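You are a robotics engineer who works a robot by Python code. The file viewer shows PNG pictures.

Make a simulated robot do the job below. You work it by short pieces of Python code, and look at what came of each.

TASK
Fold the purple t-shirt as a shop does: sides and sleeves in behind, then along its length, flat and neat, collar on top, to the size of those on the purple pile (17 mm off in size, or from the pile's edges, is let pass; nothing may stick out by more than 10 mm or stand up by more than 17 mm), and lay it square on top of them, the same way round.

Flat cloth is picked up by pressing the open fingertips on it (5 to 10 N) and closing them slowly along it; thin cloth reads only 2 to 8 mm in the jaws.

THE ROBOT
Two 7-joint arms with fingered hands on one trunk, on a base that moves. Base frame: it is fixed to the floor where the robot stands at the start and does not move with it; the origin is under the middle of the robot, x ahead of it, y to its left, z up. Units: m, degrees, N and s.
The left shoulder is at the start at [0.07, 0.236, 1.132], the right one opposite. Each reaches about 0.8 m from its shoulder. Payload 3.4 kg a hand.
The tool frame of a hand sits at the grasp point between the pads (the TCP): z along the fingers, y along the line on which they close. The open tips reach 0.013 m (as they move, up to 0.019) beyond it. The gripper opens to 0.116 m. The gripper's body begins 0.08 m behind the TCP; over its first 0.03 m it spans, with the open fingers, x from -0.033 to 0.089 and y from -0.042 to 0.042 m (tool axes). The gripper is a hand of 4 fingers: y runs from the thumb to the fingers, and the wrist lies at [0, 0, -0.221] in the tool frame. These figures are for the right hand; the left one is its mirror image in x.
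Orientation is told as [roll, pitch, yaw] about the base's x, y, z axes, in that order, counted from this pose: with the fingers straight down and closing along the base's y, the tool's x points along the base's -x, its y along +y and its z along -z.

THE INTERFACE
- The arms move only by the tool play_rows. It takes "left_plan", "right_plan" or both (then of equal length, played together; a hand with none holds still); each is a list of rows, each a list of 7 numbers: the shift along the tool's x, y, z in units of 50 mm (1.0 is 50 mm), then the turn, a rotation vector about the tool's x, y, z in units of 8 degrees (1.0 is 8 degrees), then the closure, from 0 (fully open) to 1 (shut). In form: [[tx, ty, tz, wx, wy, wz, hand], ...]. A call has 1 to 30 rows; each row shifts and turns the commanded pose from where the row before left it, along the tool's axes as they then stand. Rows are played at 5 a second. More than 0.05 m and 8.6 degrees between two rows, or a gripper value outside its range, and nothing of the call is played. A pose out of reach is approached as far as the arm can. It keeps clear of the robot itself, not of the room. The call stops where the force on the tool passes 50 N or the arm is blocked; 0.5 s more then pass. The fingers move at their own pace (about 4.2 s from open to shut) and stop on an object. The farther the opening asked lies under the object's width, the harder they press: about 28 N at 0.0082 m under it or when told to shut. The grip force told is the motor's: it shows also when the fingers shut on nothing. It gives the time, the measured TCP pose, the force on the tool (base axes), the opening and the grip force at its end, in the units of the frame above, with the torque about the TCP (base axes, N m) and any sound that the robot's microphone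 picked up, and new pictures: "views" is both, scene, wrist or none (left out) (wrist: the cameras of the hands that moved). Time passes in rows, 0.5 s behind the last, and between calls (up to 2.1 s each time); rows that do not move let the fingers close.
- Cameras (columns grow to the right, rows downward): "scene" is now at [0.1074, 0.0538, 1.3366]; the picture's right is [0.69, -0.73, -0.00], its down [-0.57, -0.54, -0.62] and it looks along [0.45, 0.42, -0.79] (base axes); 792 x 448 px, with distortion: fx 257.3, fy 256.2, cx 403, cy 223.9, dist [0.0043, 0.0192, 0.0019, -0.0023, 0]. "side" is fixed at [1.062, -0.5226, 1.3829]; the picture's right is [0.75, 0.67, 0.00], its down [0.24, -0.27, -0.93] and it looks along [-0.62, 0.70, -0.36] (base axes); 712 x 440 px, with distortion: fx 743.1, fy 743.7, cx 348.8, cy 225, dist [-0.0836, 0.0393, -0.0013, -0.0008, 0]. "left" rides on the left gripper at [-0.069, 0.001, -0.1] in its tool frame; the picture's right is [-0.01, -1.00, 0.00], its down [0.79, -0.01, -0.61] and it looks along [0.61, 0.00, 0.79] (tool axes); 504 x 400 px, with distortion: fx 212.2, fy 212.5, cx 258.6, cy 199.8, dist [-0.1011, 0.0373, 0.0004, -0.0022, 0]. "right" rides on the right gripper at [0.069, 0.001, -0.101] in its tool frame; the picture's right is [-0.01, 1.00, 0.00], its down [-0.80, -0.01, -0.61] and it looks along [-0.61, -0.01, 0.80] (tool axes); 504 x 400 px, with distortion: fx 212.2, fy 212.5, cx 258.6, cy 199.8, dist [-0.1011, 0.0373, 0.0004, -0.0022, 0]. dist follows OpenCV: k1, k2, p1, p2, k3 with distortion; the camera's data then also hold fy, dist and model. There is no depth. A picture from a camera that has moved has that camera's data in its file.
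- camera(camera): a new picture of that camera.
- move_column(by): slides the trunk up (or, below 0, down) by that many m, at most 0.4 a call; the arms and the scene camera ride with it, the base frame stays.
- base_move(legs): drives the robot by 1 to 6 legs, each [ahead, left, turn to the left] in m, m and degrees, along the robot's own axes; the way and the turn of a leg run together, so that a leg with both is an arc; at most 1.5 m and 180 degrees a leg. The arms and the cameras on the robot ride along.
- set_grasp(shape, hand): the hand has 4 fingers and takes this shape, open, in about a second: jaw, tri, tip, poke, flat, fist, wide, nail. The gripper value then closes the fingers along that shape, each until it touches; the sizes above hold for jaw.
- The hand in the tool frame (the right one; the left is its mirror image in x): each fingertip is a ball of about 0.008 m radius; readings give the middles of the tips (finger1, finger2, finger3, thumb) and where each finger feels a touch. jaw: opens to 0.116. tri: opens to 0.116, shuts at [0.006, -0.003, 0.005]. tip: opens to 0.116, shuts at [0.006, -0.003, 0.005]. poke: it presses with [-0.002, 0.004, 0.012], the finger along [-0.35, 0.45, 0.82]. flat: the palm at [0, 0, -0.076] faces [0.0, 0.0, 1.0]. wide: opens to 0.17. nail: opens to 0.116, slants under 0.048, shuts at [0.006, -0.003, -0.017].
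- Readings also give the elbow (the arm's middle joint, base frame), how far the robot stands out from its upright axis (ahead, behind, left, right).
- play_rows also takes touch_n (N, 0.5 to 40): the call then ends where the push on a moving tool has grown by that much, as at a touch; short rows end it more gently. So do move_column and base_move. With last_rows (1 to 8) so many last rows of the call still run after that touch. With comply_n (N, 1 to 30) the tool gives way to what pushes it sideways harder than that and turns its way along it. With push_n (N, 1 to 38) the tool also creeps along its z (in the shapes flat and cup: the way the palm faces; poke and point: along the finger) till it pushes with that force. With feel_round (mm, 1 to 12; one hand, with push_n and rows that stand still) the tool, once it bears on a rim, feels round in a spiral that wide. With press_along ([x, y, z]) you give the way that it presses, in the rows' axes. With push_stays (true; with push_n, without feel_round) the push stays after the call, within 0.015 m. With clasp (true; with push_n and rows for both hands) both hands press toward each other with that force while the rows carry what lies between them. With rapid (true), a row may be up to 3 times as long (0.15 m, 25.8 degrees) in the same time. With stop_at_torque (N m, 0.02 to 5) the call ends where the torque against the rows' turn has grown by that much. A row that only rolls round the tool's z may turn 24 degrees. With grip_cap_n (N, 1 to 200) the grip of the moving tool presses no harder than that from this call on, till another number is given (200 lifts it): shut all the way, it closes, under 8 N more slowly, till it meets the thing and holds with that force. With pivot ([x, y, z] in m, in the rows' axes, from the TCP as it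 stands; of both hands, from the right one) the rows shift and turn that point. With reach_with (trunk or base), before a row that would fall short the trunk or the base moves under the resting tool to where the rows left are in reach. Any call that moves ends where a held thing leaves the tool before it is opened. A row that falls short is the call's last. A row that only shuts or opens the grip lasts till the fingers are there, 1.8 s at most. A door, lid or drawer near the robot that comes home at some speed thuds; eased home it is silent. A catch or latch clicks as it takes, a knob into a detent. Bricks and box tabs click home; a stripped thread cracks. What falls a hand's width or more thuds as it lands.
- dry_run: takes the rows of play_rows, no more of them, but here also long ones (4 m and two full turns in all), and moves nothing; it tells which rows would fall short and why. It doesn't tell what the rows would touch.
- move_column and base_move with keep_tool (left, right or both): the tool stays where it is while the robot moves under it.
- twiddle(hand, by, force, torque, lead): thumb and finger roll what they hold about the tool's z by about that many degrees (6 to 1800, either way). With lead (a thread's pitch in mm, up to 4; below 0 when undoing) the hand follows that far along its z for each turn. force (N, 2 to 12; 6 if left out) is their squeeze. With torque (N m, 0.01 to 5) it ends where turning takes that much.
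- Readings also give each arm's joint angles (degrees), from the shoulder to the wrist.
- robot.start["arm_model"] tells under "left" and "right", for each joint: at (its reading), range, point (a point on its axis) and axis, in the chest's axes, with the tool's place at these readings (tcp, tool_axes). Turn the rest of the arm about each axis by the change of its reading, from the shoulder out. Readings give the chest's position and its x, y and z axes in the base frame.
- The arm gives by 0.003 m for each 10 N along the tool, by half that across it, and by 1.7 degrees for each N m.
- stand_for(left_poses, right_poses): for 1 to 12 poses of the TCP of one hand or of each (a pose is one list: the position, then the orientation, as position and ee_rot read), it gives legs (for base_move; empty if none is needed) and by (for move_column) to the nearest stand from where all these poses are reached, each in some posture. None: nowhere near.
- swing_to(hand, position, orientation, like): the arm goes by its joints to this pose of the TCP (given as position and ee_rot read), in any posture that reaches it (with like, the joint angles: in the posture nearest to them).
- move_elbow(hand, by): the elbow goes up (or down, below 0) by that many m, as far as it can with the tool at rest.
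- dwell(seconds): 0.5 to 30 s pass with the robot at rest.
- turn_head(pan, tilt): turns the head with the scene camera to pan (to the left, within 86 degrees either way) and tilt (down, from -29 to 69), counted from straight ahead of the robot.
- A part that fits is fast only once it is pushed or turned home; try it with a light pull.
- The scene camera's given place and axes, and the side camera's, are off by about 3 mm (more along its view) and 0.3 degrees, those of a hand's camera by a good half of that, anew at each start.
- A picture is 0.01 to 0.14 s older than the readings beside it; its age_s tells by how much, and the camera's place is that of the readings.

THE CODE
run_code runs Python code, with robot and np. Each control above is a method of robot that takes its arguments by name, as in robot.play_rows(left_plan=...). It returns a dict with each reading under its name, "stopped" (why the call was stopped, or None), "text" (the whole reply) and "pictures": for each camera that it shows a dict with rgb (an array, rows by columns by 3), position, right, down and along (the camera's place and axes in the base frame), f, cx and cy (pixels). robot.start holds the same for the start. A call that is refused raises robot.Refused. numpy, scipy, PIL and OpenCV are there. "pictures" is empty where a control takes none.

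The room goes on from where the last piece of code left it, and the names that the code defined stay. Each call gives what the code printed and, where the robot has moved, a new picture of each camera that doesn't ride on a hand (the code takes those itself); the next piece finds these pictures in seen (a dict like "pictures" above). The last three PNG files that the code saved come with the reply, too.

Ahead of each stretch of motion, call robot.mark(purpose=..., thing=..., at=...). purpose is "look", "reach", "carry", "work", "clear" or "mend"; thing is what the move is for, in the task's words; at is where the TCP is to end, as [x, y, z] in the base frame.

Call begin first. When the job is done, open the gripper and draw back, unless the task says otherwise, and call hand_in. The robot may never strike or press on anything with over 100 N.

Request:
begin()

```text
The code runs in /workdir/runs/start0.
time_s: 0.0
left_position: [0.3529, 0.4073, 1.0171]
left_ee_rot: [-0.1, 0.0, 0.0]
left_contact_force: [0.0, 0.0, 0.0]
left_ft_torque: [0.0, 0.0, 0.0]
left_opening: 0.116
left_gripper_force: 0.0
left_shape: jaw
left_fingertips: [[-0.0185, 0.0671, 0.0057], [0.0195, 0.0668, 0.0047], [0.0188, -0.066, 0.0044], [-0.019, -0.0662, 0.0047]]
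left_joint angles: [-46.1, 86.8, 67.8, 118.5, -81.3, 110.0, -62.7]
left_elbow: [0.086, 0.511, 1.132]
right_position: [0.2838, 0.0263, 1.1109]
right_ee_rot: [0.1, -0.1, 0.0]
right_contact_force: [0.0, 0.0, 0.0]
right_ft_torque: [0.0, 0.0, 0.0]
right_opening: 0.116
right_gripper_force: 0.1
right_shape: jaw
right_fingertips: [[0.02, 0.0658, 0.0049], [-0.019, 0.0666, 0.0046], [-0.0184, -0.0659, 0.0055], [0.0195, -0.0655, 0.0048]]
right_joint angles: [120.3, 13.9, -78.1, 106.8, 123.9, -98.0, 8.6]
right_elbow: [0.302, -0.275, 1.274]
trunk travel left (down, up): [-0.638, 0.302]
robot x, y, heading: [-0.0019, -0.0037, 0.1]
stands out: [0.45, 0.26, 0.57, 0.33]
chest position: [0.0022, 0.0018, 1.1316]
chest axes: [[1.0, 0.0, -0.0019], [0.0, 1.0, -0.0016], [0.0019, 0.0016, 1.0]]
head pan, tilt: [43.4, 51.8]
at 0 s; pictures: scene, side
```

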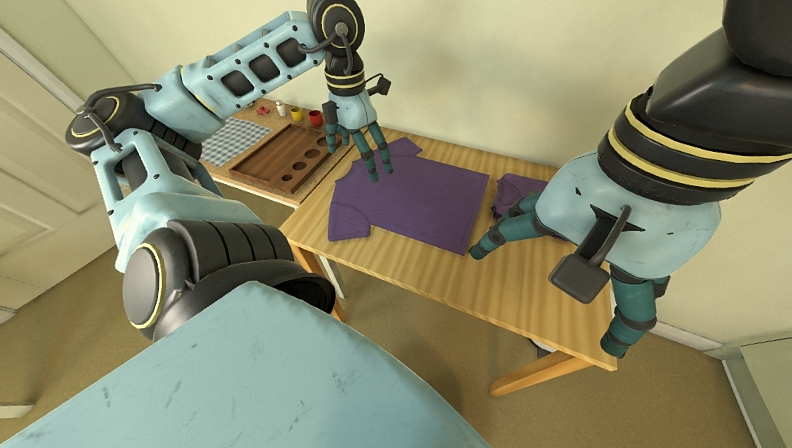

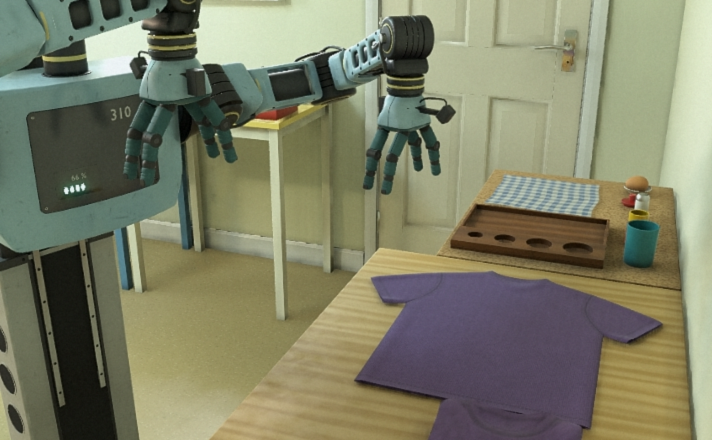

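```python
import numpy as np, cv2, json
from PIL import Image
print(robot.start.keys())
for k,v in robot.start['pictures'].items():
    print(k,{a:b for a,b in v.items() if a!='rgb'})
print(robot.start['arm_model'])
def save(name,img,s=1,crop=None):
    if crop: img=img[crop[1]:crop[3],crop[0]:crop[2]]
    if s!=1: img=cv2.resize(img,None,fx=s,fy=s,interpolation=cv2.INTER_CUBIC)
    Image.fromarray(img).save(name)
P0=robot.start['pictures']
save('a.png',P0['scene']['rgb'],4,(270,100,630,380))
save('b.png',P0['side']['rgb'],3,(300,220,712,440))
l=robot.camera(camera='left'); r=robot.camera(camera='right')
print(l.keys())
L0=l['pictures']['left'];R0=r['pictures']['right']
print({a:b for a,b in L0.items() if a!='rgb'})
save('c.png',np.hstack([L0['rgb'],R0['rgb']]),2)
```

```text
dict_keys(['stopped', 'text', 'time_s', 'left_position', 'left_ee_rot', 'left_contact_force', 'left_ft_torque', 'left_opening', 'left_gripper_force', 'left_shape', 'left_fingertips', 'left_joint angles', 'left_elbow', 'right_position', 'right_ee_rot', 'right_contact_force', 'right_ft_torque', 'right_opening', 'right_gripper_force', 'right_shape', 'right_fingertips', 'right_joint angles', 'right_elbow', 'trunk travel left (down, up)', 'robot x, y, heading', 'stands out', 'chest position', 'chest axes', 'head pan, tilt', 'pictures', 'arm_model'])
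scene {'position': array([0.1074, 0.0538, 1.3366]), 'right': array([ 6.868e-01, -7.268e-01, -2.000e-04]), 'down': array([-0.5721, -0.5404, -0.617 ]), 'along': array([ 0.4483,  0.4239, -0.787 ]), 'f': 257.3, 'cx': 403.0, 'cy': 223.9, 'fy': 256.2, 'dist': array([ 0.0043,  0.0192,  0.0019, -0.0023,  0.    ]), 'model': 'radial', 'age_s': 0.021}
right {'position': array([0.2158, 0.0274, 1.2112]), 'right': array([0.0083, 1.    , 0.0019]), 'down': array([ 0.7947, -0.0078,  0.607 ]), 'along': array([ 0.6069, -0.0036, -0.7947]), 'f': 212.2, 'cx': 258.6, 'cy': 199.8, 'fy': 212.5, 'dist': array([-0.1011,  0.0373,  0.0004, -0.0022,  0.    ]), 'model': 'radial', 'age_s': 0.05}
left {'position': array([0.4216, 0.407 , 1.1176]), 'right': array([ 9.6e-03, -1.0e+00,  9.0e-04]), 'down': array([-0.794 , -0.0071,  0.608 ]), 'along': array([-0.608 , -0.0065, -0.794 ]), 'f': 212.2, 'cx': 258.6, 'cy': 199.8, 'fy': 212.5, 'dist': array([-0.1011,  0.0373,  0.0004, -0.0022,  0.    ]), 'model': 'radial', 'age_s': 0.056}
side {'position': array([ 1.062 , -0.5226,  1.3829]), 'right': array([0.7458, 0.6661, 0.    ]), 'down': array([ 0.2413, -0.2702, -0.9321]), 'along': array([-0.6209,  0.6952, -0.3623]), 'f': 743.1, 'cx': 348.8, 'cy': 225.0, 'fy': 743.7, 'dist': array([-0.0836,  0.0393, -0.0013, -0.0008,  0.    ]), 'model': 'radial', 'age_s': 0.029}
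{'left': {'at': [-46.1, 86.84, 67.84, 118.5, -81.32, 110.01, -62.7], 'range': [[-66.0, 170.0], [-23.0, 147.0], [-147.0, 147.0], [2.0, 144.0], [-164.0, 164.0], [-115.0, 115.0], [-172.0, 172.0]], 'point': [[0.0678, 0.1674, 0.0005], [0.0678, 0.2343, 0.0006], [0.0646, 0.3163, -0.0024], [0.0836, 0.5089, 0.0012], [0.1762, 0.4928, 0.0387], [0.3483, 0.4036, 0.1097], [0.3485, 0.4037, 0.0547]], 'axis': [[0.0, -1.0, -0.0016], [0.6947, 0.0011, -0.7193], [0.0397, -0.9985, 0.0368], [0.3725, -0.0194, -0.9278], [-0.8338, 0.432, -0.3438], [0.459, 0.8884, 0.0032], [-0.003, -0.002, 1.0]], 'slides': [False, False, False, False, False, False, False], 'tcp': [0.349, 0.4041, -0.1118], 'tool_axes': [[-1.0, 0.0004, -0.003], [0.0004, 1.0, 0.002], [0.003, 0.002, -1.0]]}, 'right': {'at': [120.29, 13.89, -78.11, 106.83, 123.86, -98.0, 8.59], 'range': [[-66.0, 170.0], [-23.0, 147.0], [-147.0, 147.0], [2.0, 144.0], [-164.0, 164.0], [-115.0, 115.0], [-172.0, 172.0]], 'point': [[0.0678, -0.1709, 0.0], [0.0678, -0.2378, -0.0001], [0.1365, -0.2576, 0.0401], [0.2997, -0.2765, 0.1426], [0.309, -0.1802, 0.1725], [0.2784, 0.0218, 0.202], [0.2787, 0.022, 0.147]], 'axis': [[0.0, -1.0, -0.0016], [0.506, 0.0013, -0.8625], [0.8373, -0.2408, 0.4909], [-0.5378, -0.2012, 0.8187], [-0.1483, 0.9785, 0.1431], [0.9888, 0.1491, 0.0056], [0.005, 0.0047, -1.0]], 'slides': [False, False, False, False, False, False, False], 'tcp': [0.2795, 0.0228, -0.0194], 'tool_axes': [[-1.0, 0.0003, -0.005], [0.0003, 1.0, 0.0047], [0.005, 0.0047, -1.0]]}}
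dict_keys(['stopped', 'text', 'taken', 'pictures'])
{'position': array([0.4216, 0.407 , 1.1176]), 'right': array([ 9.6e-03, -1.0e+00,  9.0e-04]), 'down': array([-0.794 , -0.0071,  0.608 ]), 'along': array([-0.608 , -0.0065, -0.794 ]), 'f': 212.2, 'cx': 258.6, 'cy': 199.8, 'fy': 212.5, 'dist': array([-0.1011,  0.0373,  0.0004, -0.0022,  0.    ]), 'model': 'radial', 'age_s': 0.056}
at 0 s; pictures: a.png, b.png
```

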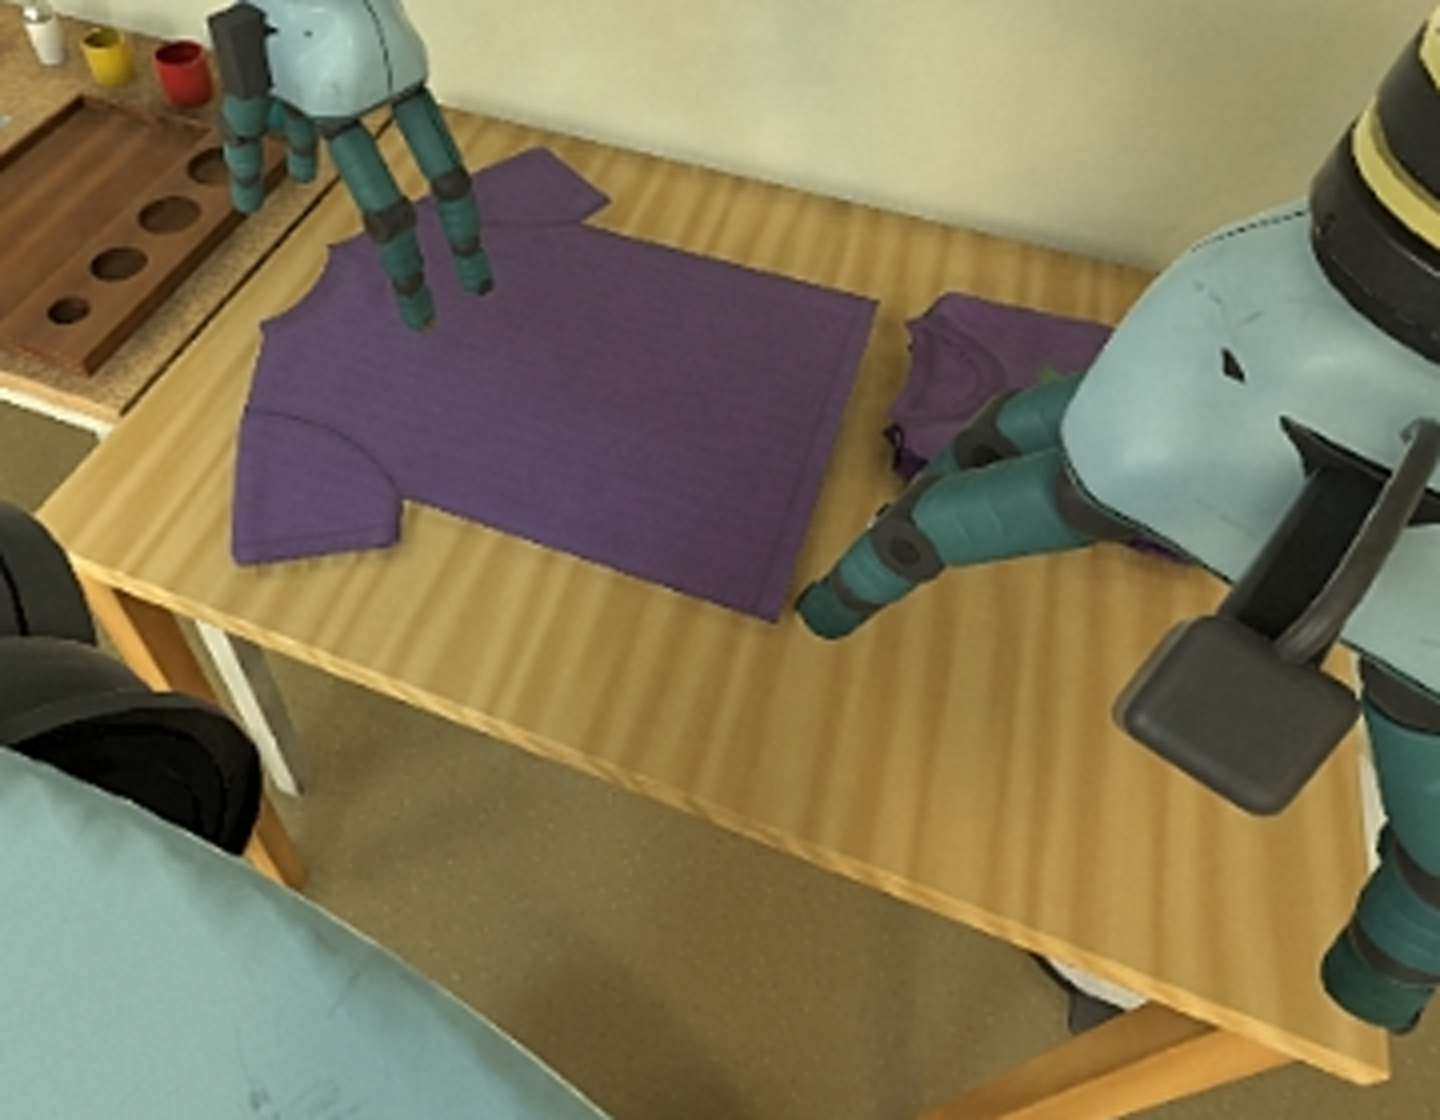

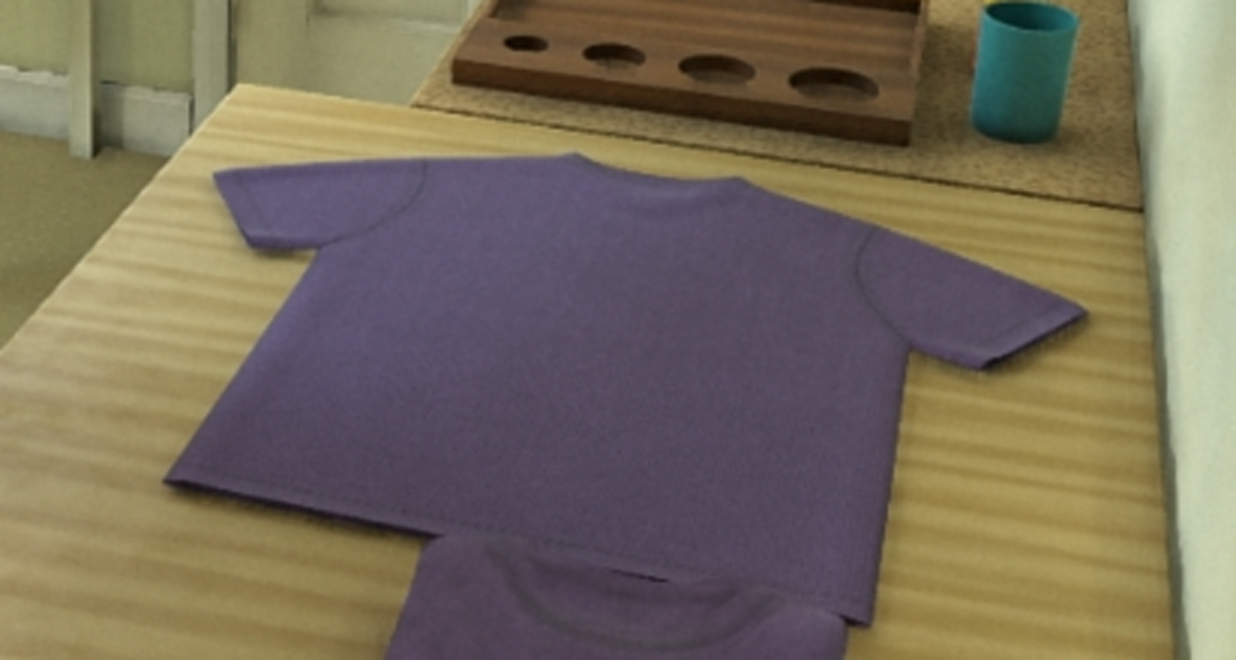

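View /workdir/runs/start0/c.png

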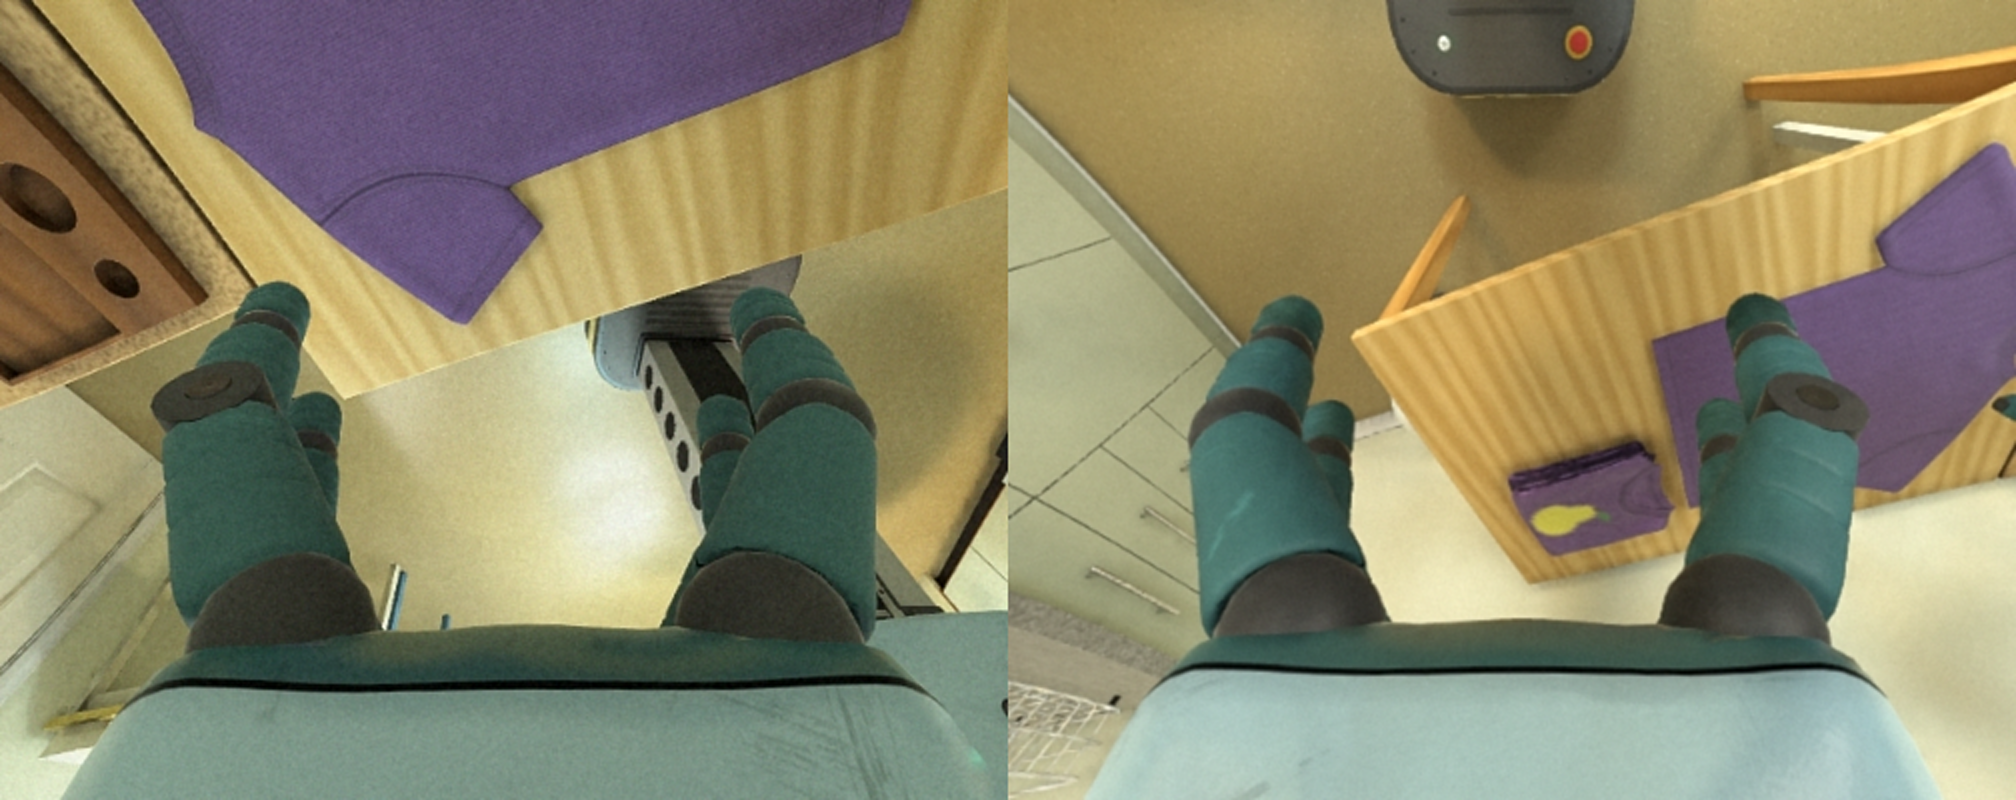

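```python
def Kof(c): return np.array([[c['f'],0,c['cx']],[0,c.get('fy',c['f']),c['cy']],[0,0,1.]])
def Rof(c): return np.array([c['right'],c['down'],c['along']],float)
def ray(c,uv):
    p=cv2.undistortPointsIter(np.array([[uv]],float),Kof(c),np.array(c['dist'],float),None,None,(3,100,1e-9))[0,0]
    d=Rof(c).T@np.array([p[0],p[1],1.]); return np.array(c['position'],float),d/np.linalg.norm(d)
def onz(c,uv,z):
    o,d=ray(c,uv); return o+d*(z-o[2])/d[2]
def proj(c,P):
    P=np.atleast_2d(P).astype(float); q=(P-np.array(c['position']))@Rof(c).T
    x=q[:,0]/q[:,2];y=q[:,1]/q[:,2];k1,k2,p1,p2,k3=c['dist'];r2=x*x+y*y
    f=1+k1*r2+k2*r2**2+k3*r2**3
    xd=x*f+2*p1*x*y+p2*(r2+2*x*x);yd=y*f+p1*(r2+2*y*y)+2*p2*x*y
    uv=np.stack([c['f']*xd+c['cx'],c.get('fy',c['f'])*yd+c['cy']],1)
    uv[q[:,2]<=0]=-1e4
    return uv
def tri(obs):
    A=np.zeros((3,3));b=np.zeros(3)
    rs=[ray(c,uv) for c,uv in obs]
    for o,d in rs:
        M=np.eye(3)-np.outer(d,d);A+=M;b+=M@o
    p=np.linalg.solve(A,b)
    return p,[round(float(np.linalg.norm(np.cross(p-o,d)))*1000,1) for o,d in rs]
S=P0['scene'];D=P0['side']
def sc(x,y): return (270+(x+.5)/4-.5,100+(y+.5)/4-.5)
def sd(x,y): return (300+(x+.5)/3-.5,220+(y+.5)/3-.5)
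def lf(x,y): return ((x+.5)/2-.5,(y+.5)/2-.5)
def rt(x,y): return ((x-1008+.5)/2-.5,(y+.5)/2-.5)
pts={'hem_near':[(S,sc(778,622)),(D,sd(165,483)),(R0,rt(1653,341))],
'hem_far':[(S,sc(879,301)),(D,sd(868,626))],
'slv_near_top':[(S,sc(236,563)),(D,sd(213,174)),(L0,lf(465,324)),(R0,rt(1998,143))],
'slv_near_bot':[(S,sc(398,543)),(D,sd(252,247)),(L0,lf(543,229))],
'pit_near':[(S,sc(404,499)),(D,sd(318,249)),(L0,lf(511,187))],
'slv_far_top':[(S,sc(543,148)),(D,sd(1088,313))],
'slv_far_bot':[(S,sc(611,201)),(D,sd(983,370))],
'pit_far':[(S,sc(581,222)),(D,sd(908,349))],
'neck_near':[(S,sc(261,325)),(D,sd(576,153)),(L0,lf(195,126))],
'neck_far':[(S,sc(329,245)),(D,sd(738,177))],
'tab_corner':[(S,sc(35,516)),(D,sd(239,84)),(L0,lf(346,399))],
'tab_corner2':[(S,sc(1388,1072)),(R0,rt(1353,331))],
}
for k,v in pts.items():
    p,e=tri(v);print(k,p.round(4),e)
```

```text
hem_near [0.4557 0.1722 0.7832] [0.7, 2.5, 2.4]
hem_far [0.763  0.2891 0.7814] [0.3, 0.3]
slv_near_top [0.2504 0.4512 0.7869] [1.2, 3.3, 0.6, 3.4]
slv_near_bot [0.3319 0.3871 0.7861] [1.2, 0.8, 0.7]
pit_near [0.3608 0.4122 0.7847] [1.8, 0.5, 1.5]
slv_far_top [0.7332 0.6332 0.7831] [1.6, 1.6]
slv_far_bot [0.7136 0.5325 0.784 ] [1.3, 1.3]
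pit_far [0.6726 0.5312 0.783 ] [0.2, 0.2]
neck_near [0.4025 0.6289 0.7828] [1.7, 1.0, 0.8]
neck_far [0.5004 0.6622 0.7855] [0.1, 0.1]
tab_corner [0.1765 0.5688 0.7933] [5.2, 6.8, 3.2]
tab_corner2 [ 0.422  -0.1554  0.8236] [3.0, 3.0]
at 0 s; pictures: none, as the robot has not moved
```

```python
ZT=0.78
def ortho(c,z,org,ang,u0,u1,v0,v1,res=0.001,grid=0.05,lab=True):
    # picture: up = +u (ahead), left = +v
    a=np.radians(ang);eu=np.array([np.cos(a),np.sin(a)]);ev=np.array([-np.sin(a),np.cos(a)])
    us=np.arange(u1,u0,-res);vs=np.arange(v1,v0,-res)
    U,V=np.meshgrid(us,vs,indexing='ij')
    XY=np.array(org)[None,None,:2]+U[...,None]*eu+V[...,None]*ev
    P=np.concatenate([XY,np.full(U.shape+(1,),z)],-1).reshape(-1,3)
    uv=proj(c,P)
    q=(P-np.array(c['position']))@Rof(c).T
    uv[np.hypot(q[:,0],q[:,1])>2.0*q[:,2]]=-1e4
    uv=uv.reshape(U.shape+(2,)).astype(np.float32)
    im=cv2.remap(c['rgb'],uv[...,0],uv[...,1],cv2.INTER_CUBIC).copy()
    if grid:
        ov=im.copy()
        for u in np.arange(np.ceil(u0/grid)*grid,u1,grid):
            r=int(round((u1-u)/res));cv2.line(ov,(0,r),(im.shape[1],r),(255,255,255),1)
        for v in np.arange(np.ceil(v0/grid)*grid,v1,grid):
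            r=int(round((v1-v)/res));cv2.line(ov,(r,0),(r,im.shape[0]),(255,255,255),1)
        im=cv2.addWeighted(ov,0.25,im,0.75,0)
        if lab:
            for u in np.arange(np.ceil(u0/grid)*grid,u1,grid):
                r=int(round((u1-u)/res));cv2.putText(im,'%.2f'%u,(2,r-2),0,0.4,(0,255,255),1)
            for v in np.arange(np.ceil(v0/grid)*grid,v1,grid):
                r=int(round((v1-v)/res));cv2.putText(im,'%.2f'%v,(r+2,12),0,0.4,(0,255,255),1)
    return im
save('a.png',ortho(S,0.783,(0,0),20,0.3,1.1,-0.5,0.6))
save('b.png',ortho(D,0.783,(0,0),20,0.3,1.1,-0.5,0.6))
save('c.png',ortho(R0,0.783,(0,0),20,0.3,1.1,-0.5,0.6))
```

```text
at 0 s; pictures: a.png, b.png, c.png
```

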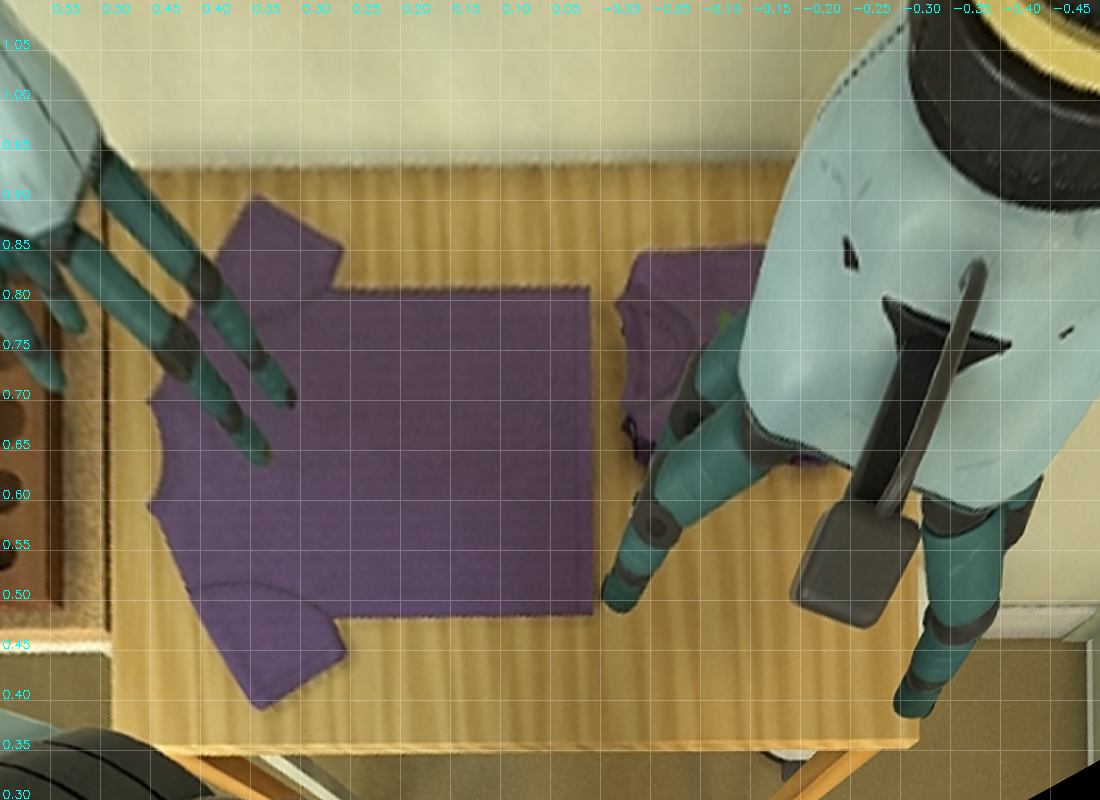

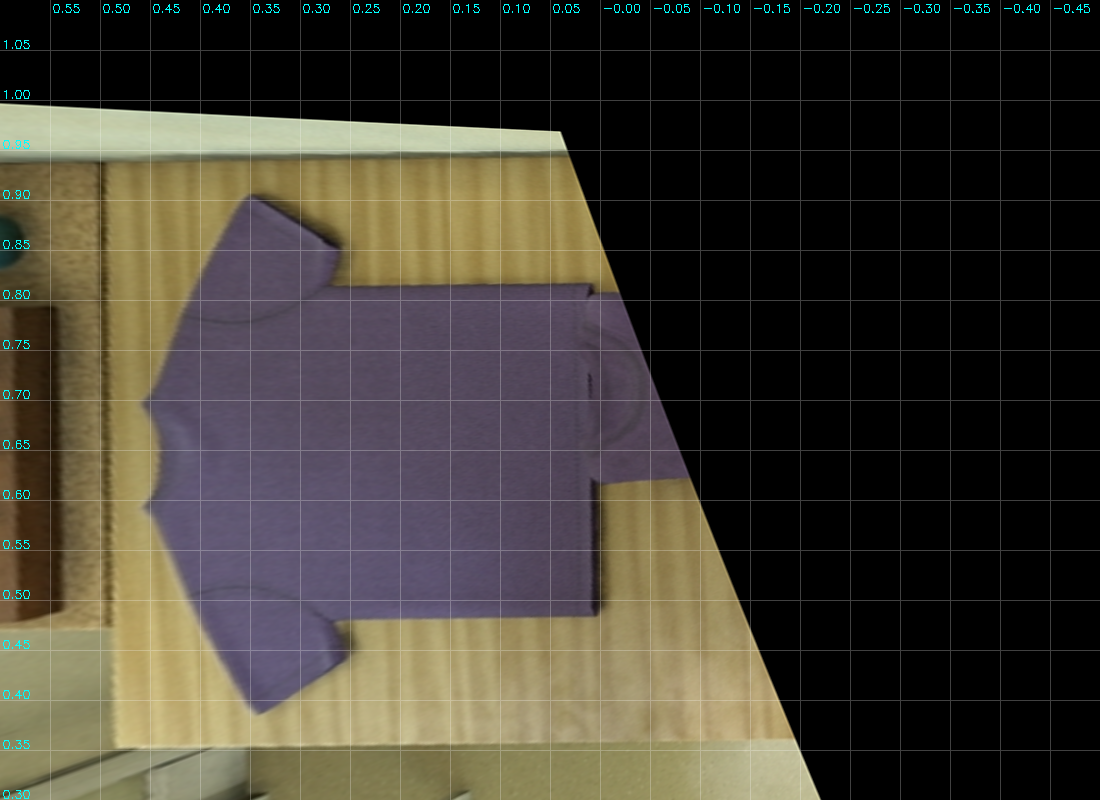

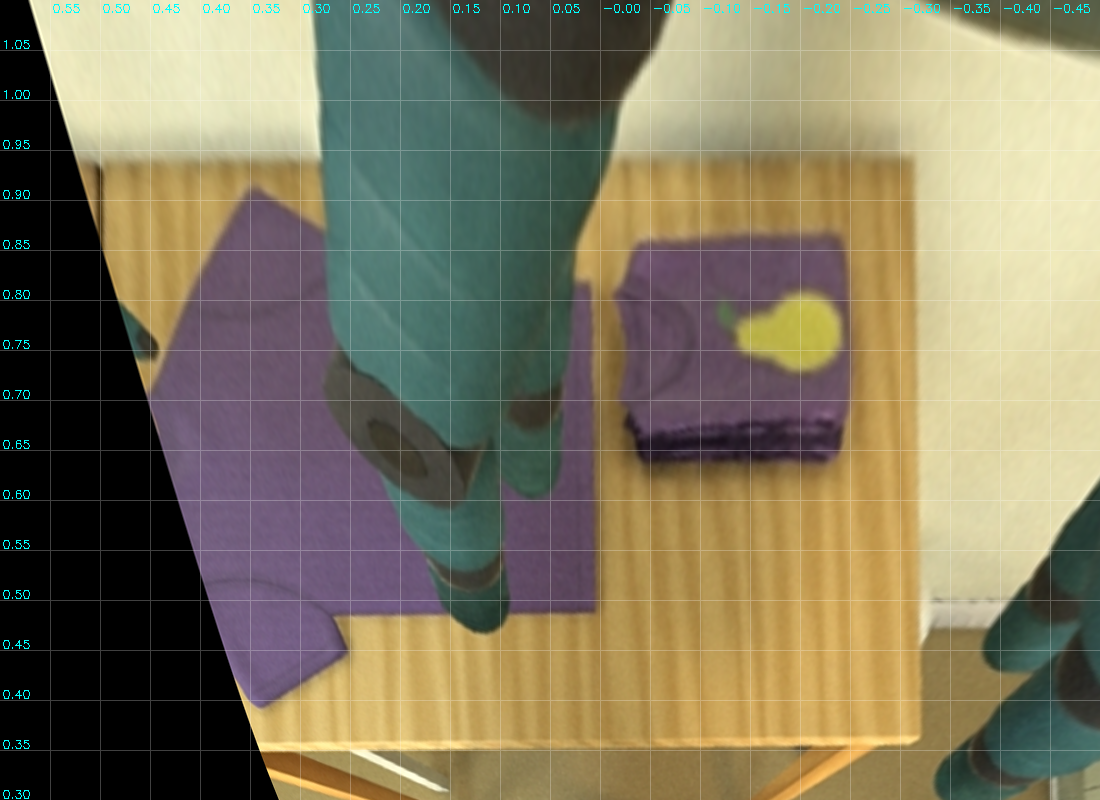

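```python
from scipy.spatial.transform import Rotation as Rot
ANG=20.6
a=np.radians(ANG);EU=np.array([np.cos(a),np.sin(a),0]);EV=np.array([-np.sin(a),np.cos(a),0]);EZ=np.array([0,0,1.])
RT=np.array([EU,EV,EZ]).T
def W(u,v,z): return RT@np.array([u,v,z])
def T(p): return RT.T@np.array(p)
for k,v in pts.items():
    p,e=tri(v);print(k,T(p).round(4))
# body outlines
im=D['rgb'].copy()
def line(im,c,p,q,col):
    P=np.linspace(p,q,30);uv=proj(c,P)
    for i in range(29):
        if uv[i,0]>-5000 and uv[i+1,0]>-5000: cv2.line(im,tuple(np.round(uv[i]).astype(int)),tuple(np.round(uv[i+1]).astype(int)),col,1)
for x,y in [(0,0),(0.1,0.0),(0.1,0.1),(0.1,-0.1),(0.05,-0.05)]:
    line(im,D,[x,y,0.5],[x,y,1.2],(255,0,0) if x==0 else (0,255,0))
for z in (0.78,0.9,1.0): line(im,D,[0.1,-0.1,z],[0.1,0.1,z],(255,255,0))
save('a.png',im,2)
for z in (0.05,0.15,0.25): print('base front',onz(R0,rt(1510,97),z).round(3),onz(R0,rt(1388,20),z).round(3),onz(R0,rt(1634,20),z).round(3))
print('legs',T(onz(R0,rt(1465,197),0)).round(3),T(onz(R0,rt(1746,88),0)).round(3))
print(robot.stand_for(left_poses=[list(W(0.42,0.31,0.785))+[0,0,ANG+90],list(W(0.88,0.31,0.785))+[0,0,ANG+90]],right_poses=[list(W(0.49,0.04,0.785))+[0,0,ANG+90],list(W(0.81,0.04,0.785))+[0,0,ANG+90]]))
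```

```text
hem_near [0.4872 0.0009 0.7832]
hem_far [0.8159 0.0022 0.7814]
slv_near_top [0.3932 0.3343 0.7869]
slv_near_bot [0.4469 0.2456 0.7861]
pit_near [0.4827 0.2589 0.7847]
slv_far_top [0.9091 0.3347 0.7831]
slv_far_bot [0.8553 0.2474 0.784 ]
pit_far [0.8165 0.2606 0.783 ]
neck_near [0.598  0.4471 0.7828]
neck_far [0.7014 0.4438 0.7855]
tab_corner [0.3654 0.4703 0.7933]
tab_corner2 [ 0.3404 -0.294   0.8236]
base front [ 0.228 -0.005  0.05 ] [ 0.085 -0.26   0.05 ] [0.088 0.263 0.05 ]
base front [ 0.227 -0.003  0.15 ] [ 0.096 -0.235  0.15 ] [0.099 0.243 0.15 ]
base front [0.226 0.    0.25 ] [ 0.107 -0.21   0.25 ] [0.11  0.223 0.25 ]
legs [ 0.38  -0.286  0.   ] [0.388 0.454 0.   ]
{'stopped': None, 'text': 'legs: [[0.3, 0.225, 0.0], [0.0, 0.0, 15.0]]\nby: 0.2', 'legs': [[0.3, 0.225, 0.0], [0.0, 0.0, 15.0]], 'by': 0.2, 'pictures': {}}
at 0 s; pictures: scene, side, a.png
```

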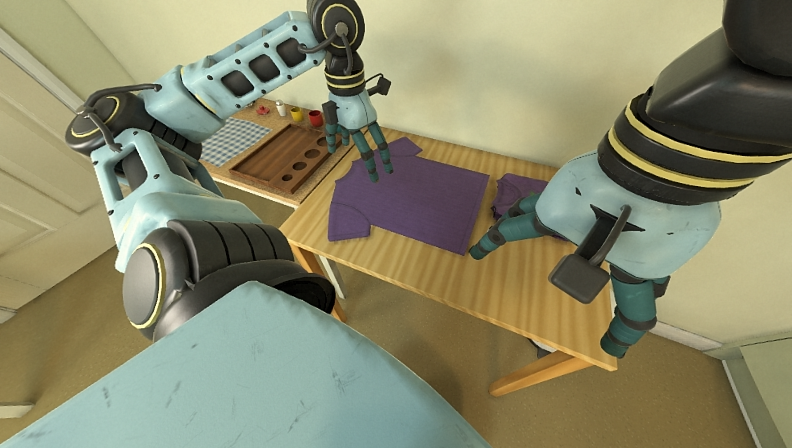

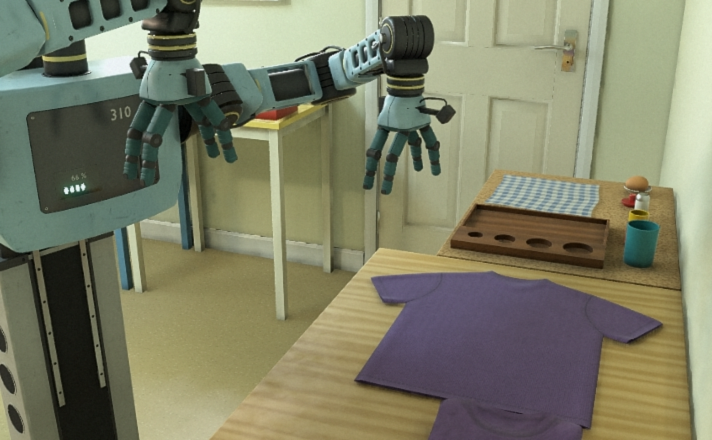

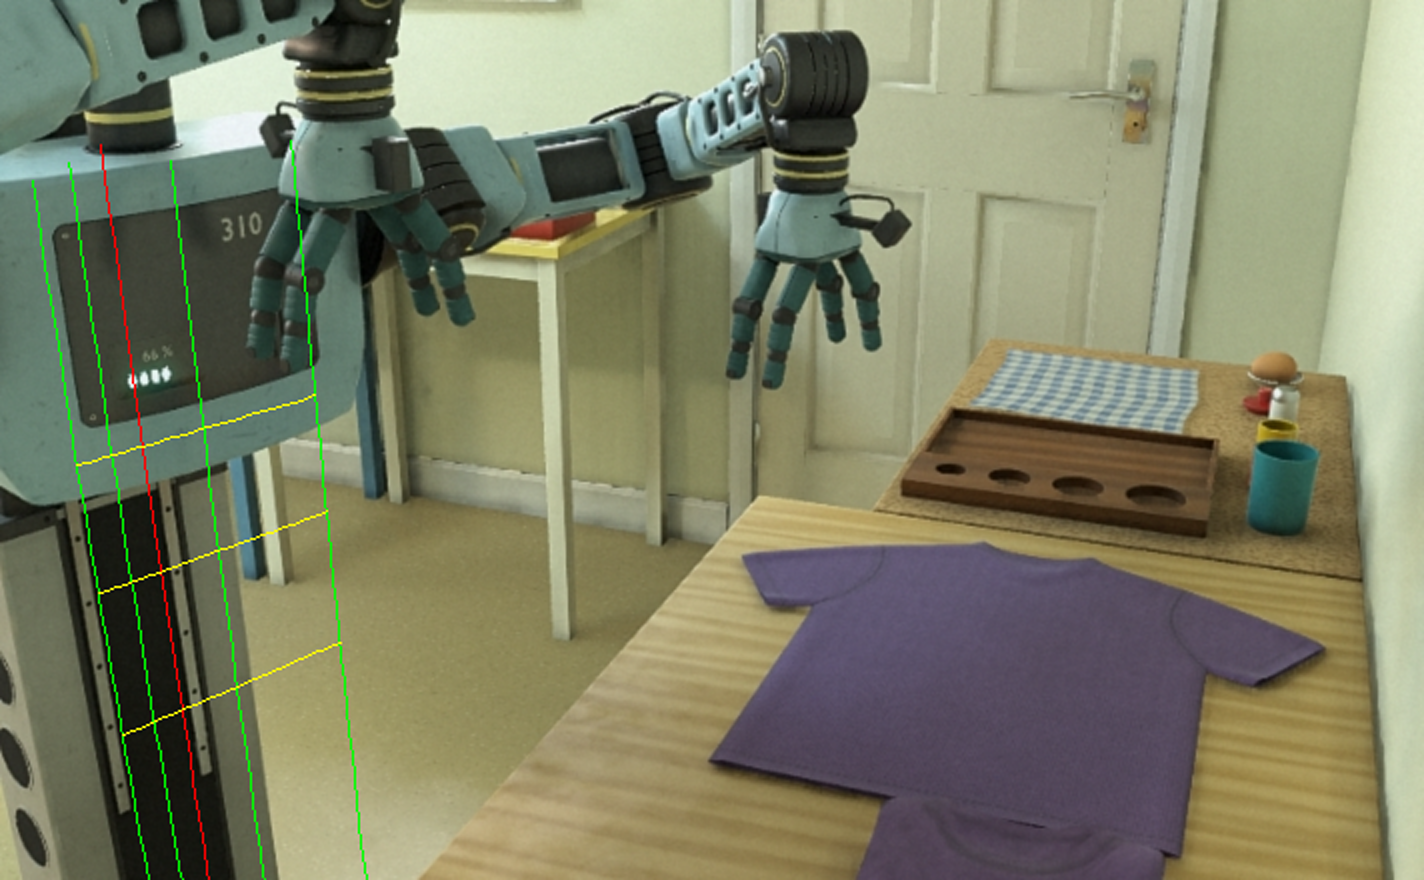

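```python
import time
from scipy.optimize import least_squares
AM=robot.start['arm_model']
R0T=np.diag([-1.,1,-1])
def Rrpy(rpy): return Rot.from_euler('xyz',rpy,degrees=True).as_matrix()@R0T
def rpyR(R): return Rot.from_matrix(R@R0T.T).as_euler('xyz',degrees=True)
def rod(ax,t):
    x,y,z=ax;K=np.array([[0,-z,y],[z,0,-x],[-y,x,0]]);return np.eye(3)+np.sin(t)*K+(1-np.cos(t))*K@K
def fk(h,q):
    m=AM[h];R=np.eye(3);t=np.zeros(3);ps=[]
    for i in range(7):
        ax=np.array(m['axis'][i]);ax=ax/np.linalg.norm(ax);p=np.array(m['point'][i])
        ps.append(R@p+t)
        Ri=rod(ax,np.radians(q[i]-m['at'][i]));t=t+R@(p-Ri@p);R=R@Ri
    return R@np.array(m['tcp'])+t,R@np.array(m['tool_axes']).T,np.array(ps)
QN=np.array([20,50,0,80,-70,90,0.])
def ik(h,p,R,q0=None,w=1e-4,qn=None):
    rg=np.array(AM[h]['range']);q0=QN if q0 is None else q0;qn=QN if qn is None else qn
    mid=rg.mean(1);half=(rg[:,1]-rg[:,0])/2
    def f(q):
        pp,RR,ps=fk(h,q)
        return np.r_[(pp-p)*10,Rot.from_matrix(RR@R.T).as_rotvec()*2,0.01*((q-mid)/half)**5,w*(q-qn)*np.array([1,1,1,0,0,0,0])*0.3]
    s=least_squares(f,np.clip(q0,rg[:,0]+1.1,rg[:,1]-1.1),bounds=(rg[:,0]+1,rg[:,1]-1),x_scale=50,max_nfev=80)
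    return s.x,np.linalg.norm(s.fun[:3])/10,np.degrees(np.linalg.norm(s.fun[3:6])/2)
def Rz(d): return rod([0,0,1],np.radians(d))
# tool orientation in table frame: yaw, then tilt; tu>0: fingers point to +u; tv>0: fingers point to +v
def Rtab(yaw,tu=0,tv=0): return rod([0,1,0],-np.radians(tu))@rod([1,0,0],np.radians(tv))@Rz(yaw)@R0T
def chk(base,h,p,R,q0=None,pr=True):
    ub,vb,hd,dz=base;Rb=Rz(hd);o=np.array([ub,vb,1.1316+dz])
    q,e,ea=ik(h,Rb.T@(np.array(p)-o),Rb.T@R,q0)
    ps=fk(h,q)[2]
    if pr: print(h[0],np.round(p,3),'q',q.round(0),'err %.0fmm %.1f'%(e*1000,ea),'elbow',(Rb@ps[3]+o).round(2),'wrist',(Rb@ps[5]+o).round(2))
    return q,e,ea
print(Rtab(90,30)[:,2],Rtab(0,0,30)[:,2])
for b in [(0.19,0.15,0,0.0),(0.21,0.15,0,0.1)]:
  print('near fold',b)
  chk(b,'left',(0.44,0.3,0.79),Rtab(90));chk(b,'left',(0.56,0.3,0.92),Rtab(90,-10));chk(b,'left',(0.68,0.3,0.80),Rtab(90,-25))
  chk(b,'right',(0.51,0.03,0.79),Rtab(90));chk(b,'right',(0.61,0.03,0.80),Rtab(90,-25))
for b in [(0.29,0.15,0,0.0),(0.29,0.15,0,0.1)]:
  print('far fold',b)
  chk(b,'left',(0.86,0.3,0.79),Rtab(90));chk(b,'left',(0.62,0.3,0.80),Rtab(90,35))
  chk(b,'right',(0.79,0.03,0.79),Rtab(90));chk(b,'right',(0.69,0.03,0.80),Rtab(90,35))
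  print('hem')
  chk(b,'left',(0.715,0.025,0.79),Rtab(0));chk(b,'left',(0.715,0.41,0.81),Rtab(0))
  chk(b,'right',(0.585,0.025,0.79),Rtab(0),QN+[0,0,0,0,0,0,140]);chk(b,'right',(0.585,0.41,0.81),Rtab(0),QN+[0,0,0,0,0,0,140])
for b in [(0.29,0.0,0,0.0),(0.29,0.0,0,0.1)]:
  print('transfer',b)
  chk(b,'left',(0.715,0.23,0.79),Rtab(0));chk(b,'right',(0.585,0.23,0.79),Rtab(0),QN+[0,0,0,0,0,0,140])
  chk(b,'left',(0.665,-0.03,1.06),Rtab(180),QN+[0,0,0,0,0,0,140]);chk(b,'right',(0.795,-0.03,1.06),Rtab(180))
  chk(b,'left',(0.665,-0.24,0.85),Rtab(180),QN+[0,0,0,0,0,0,140]);chk(b,'right',(0.795,-0.24,0.85),Rtab(180))
save('a.png',L0['rgb'],4,(40,0,300,200))
save('b.png',R0['rgb'],8,(235,205,355,295))
```

```text
[ 0.5        0.        -0.8660254] [ 0.         0.5       -0.8660254]
near fold (0.19, 0.15, 0, 0.0)
l [0.44 0.3  0.79] q [  68.   56. -101.  143. -120.   83.   90.] err 3mm 0.7 elbow [0.42 0.6  1.06] wrist [0.44 0.3  1.01]
l [0.56 0.3  0.92] q [ 99.  48. -98. 117. -76.  89.  68.] err 0mm 0.0 elbow [0.46 0.57 1.16] wrist [0.6  0.3  1.14]
l [0.68 0.3  0.8 ] q [  82.   19. -103.   55.  -72.   93.   34.] err 0mm 0.0 elbow [0.52 0.45 1.09] wrist [0.77 0.3  1.  ]
r [0.51 0.03 0.79] q [  69.   46.  -94.  129. -114.   84.   84.] err 0mm 0.0 elbow [ 0.45 -0.27  1.05] wrist [0.51 0.03 1.01]
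r [0.61 0.03 0.8 ] q [  81.   27. -101.   80.  -75.   89.   51.] err 0mm 0.0 elbow [ 0.51 -0.19  1.09] wrist [0.7  0.03 1.  ]
near fold (0.21, 0.15, 0, 0.1)
l [0.44 0.3  0.79] q [  45.   54.  -99.  132. -141.   77.   86.] err 0mm 0.0 elbow [0.4  0.59 1.1 ] wrist [0.44 0.3  1.01]
l [0.56 0.3  0.92] q [ 76.  49. -93. 119. -95.  86.  69.] err 0mm 0.0 elbow [0.47 0.57 1.18] wrist [0.6  0.3  1.14]
l [0.68 0.3  0.8 ] q [ 66.  15. -93.  46. -88.  89.  31.] err 0mm 0.0 elbow [0.53 0.43 1.12] wrist [0.77 0.3  1.  ]
r [0.51 0.03 0.79] q [  48.   44.  -92.  120. -132.   79.   80.] err 0mm 0.0 elbow [ 0.44 -0.26  1.09] wrist [0.51 0.03 1.01]
r [0.61 0.03 0.8 ] q [ 64.  25. -94.  73. -90.  86.  48.] err 0mm 0.0 elbow [ 0.51 -0.18  1.12] wrist [0.7  0.03 1.  ]
far fold (0.29, 0.15, 0, 0.0)
l [0.86 0.3  0.79] q [  74.   24.  -85.   62. -103.   82.   39.] err 0mm 0.0 elbow [0.61 0.47 1.06] wrist [0.86 0.3  1.01]
l [0.62 0.3  0.8 ] q [  83.   44. -127.  143. -160.   85.  115.] err 16mm 2.4 elbow [0.57 0.56 1.09] wrist [0.5  0.28 0.97]
r [0.79 0.03 0.79] q [  73.   30.  -88.   85. -104.   82.   56.] err 0mm 0.0 elbow [ 0.6  -0.2   1.06] wrist [0.79 0.03 1.01]
r [0.69 0.03 0.8 ] q [  80.   44. -115.  134. -154.   80.  104.] err 0mm 0.0 elbow [ 0.57 -0.26  1.08] wrist [0.56 0.03 0.98]
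hem
l [0.715 0.025 0.79 ] q [  73.  -10.  -92.   64. -105.   83.  -15.] err 0mm 0.0 elbow [0.61 0.31 1.06] wrist [0.71 0.02 1.01]
l [0.715 0.41  0.81 ] q [  62.   63.  -76.  112. -106.   84.  -42.] err 0mm 0.0 elbow [0.49 0.62 1.07] wrist [0.71 0.41 1.03]
r [0.585 0.025 0.79 ] q [  35.   44.  -64.  134. -128.  102.  166.] err 0mm 0.0 elbow [ 0.49 -0.26  0.96] wrist [0.59 0.02 1.01]
r [0.585 0.41  0.81 ] q [  50.  -22.  -77.   72. -133.   92.  171.] err 32mm 11.1 elbow [0.55 0.04 0.98] wrist [0.59 0.34 1.02]
far fold (0.29, 0.15, 0, 0.1)
l [0.86 0.3  0.79] q [  62.   15.  -81.   45. -110.   73.   31.] err 0mm 0.0 elbow [0.6  0.43 1.11] wrist [0.86 0.3  1.01]
l [0.62 0.3  0.8 ] q [  86.   24. -146.  129. -163.   75.  136.] err 6mm 3.6 elbow [0.61 0.48 1.19] wrist [0.5  0.28 0.99]
r [0.79 0.03 0.79] q [  60.   25.  -86.   73. -114.   75.   50.] err 0mm 0.0 elbow [ 0.58 -0.18  1.1 ] wrist [0.79 0.03 1.01]
r [0.69 0.03 0.8 ] q [  80.   30. -133.  119. -163.   69.  121.] err 0mm 0.0 elbow [ 0.6  -0.21  1.17] wrist [0.56 0.03 0.98]
hem
l [0.715 0.025 0.79 ] q [  59.  -16.  -92.   47. -117.   75.  -23.] err 0mm 0.0 elbow [0.58 0.28 1.1 ] wrist [0.71 0.02 1.01]
l [0.715 0.41  0.81 ] q [  46.   56.  -72.  101. -117.   76.  -45.] err 0mm 0.0 elbow [0.49 0.6  1.12] wrist [0.71 0.41 1.03]
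r [0.585 0.025 0.79 ] q [  19.   40.  -62.  121. -145.   92.  156.] err 0mm 0.0 elbow [ 0.44 -0.25  1.02] wrist [0.59 0.02 1.01]
r [0.585 0.41  0.81 ] q [  42.  -22.  -84.   63. -140.   80.  171.] err 32mm 10.0 elbow [0.52 0.04 1.05] wrist [0.58 0.34 1.03]
transfer (0.29, 0.0, 0, 0.0)
l [0.715 0.23  0.79 ] q [  62.   58.  -79.  110. -108.   83.  -38.] err 0mm 0.0 elbow [0.51 0.45 1.06] wrist [0.71 0.23 1.01]
r [0.585 0.23  0.79 ] q [  45.  -22.  -76.   72. -139.   96.  171.] err 19mm 6.5 elbow [ 0.54 -0.11  0.97] wrist [0.59 0.19 1.01]
l [ 0.665 -0.03   1.06 ] q [ 143.    6. -117.   95.  -37.   74.  157.] err 0mm 0.0 elbow [0.53 0.24 1.34] wrist [ 0.66 -0.03  1.28]
r [ 0.795 -0.03   1.06 ] q [ 118.   11. -104.   70.  -62.   93.  -35.] err 0mm 0.0 elbow [ 0.6  -0.27  1.25] wrist [ 0.79 -0.03  1.28]
l [ 0.665 -0.24   0.85 ] q [  76.  -22.  -88.   61. -104.   83.  171.] err 22mm 7.0 elbow [0.59 0.11 1.08] wrist [ 0.66 -0.19  1.07]
r [ 0.795 -0.24   0.85 ] q [ 80.  49. -87.  92. -97.  86. -47.] err 0mm 0.0 elbow [ 0.56 -0.43  1.1 ] wrist [ 0.79 -0.24  1.07]
transfer (0.29, 0.0, 0, 0.1)
l [0.715 0.23  0.79 ] q [  48.   51.  -77.   99. -119.   74.  -41.] err 0mm 0.0 elbow [0.51 0.43 1.11] wrist [0.71 0.23 1.01]
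r [0.585 0.23  0.79 ] q [  41.  -22.  -85.   60. -141.   81.  171.] err 19mm 6.1 elbow [ 0.52 -0.11  1.05] wrist [0.58 0.19 1.01]
l [ 0.665 -0.03   1.06 ] q [ 138.    1. -126.  102.  -40.   58.  159.] err 0mm 0.0 elbow [0.55 0.21 1.43] wrist [ 0.66 -0.03  1.28]
r [ 0.795 -0.03   1.06 ] q [102.  15. -98.  77. -77.  88. -29.] err 0mm 0.0 elbow [ 0.62 -0.28  1.29] wrist [ 0.79 -0.03  1.28]
l [ 0.665 -0.24   0.85 ] q [  61.  -22.  -90.   56. -119.   76.  170.] err 26mm 7.9 elbow [0.57 0.11 1.12] wrist [ 0.65 -0.19  1.07]
r [ 0.795 -0.24   0.85 ] q [  62.   45.  -79.   85. -109.   80.  -50.] err 0mm 0.0 elbow [ 0.55 -0.41  1.14] wrist [ 0.79 -0.24  1.07]
at 0 s; pictures: a.png, b.png
```

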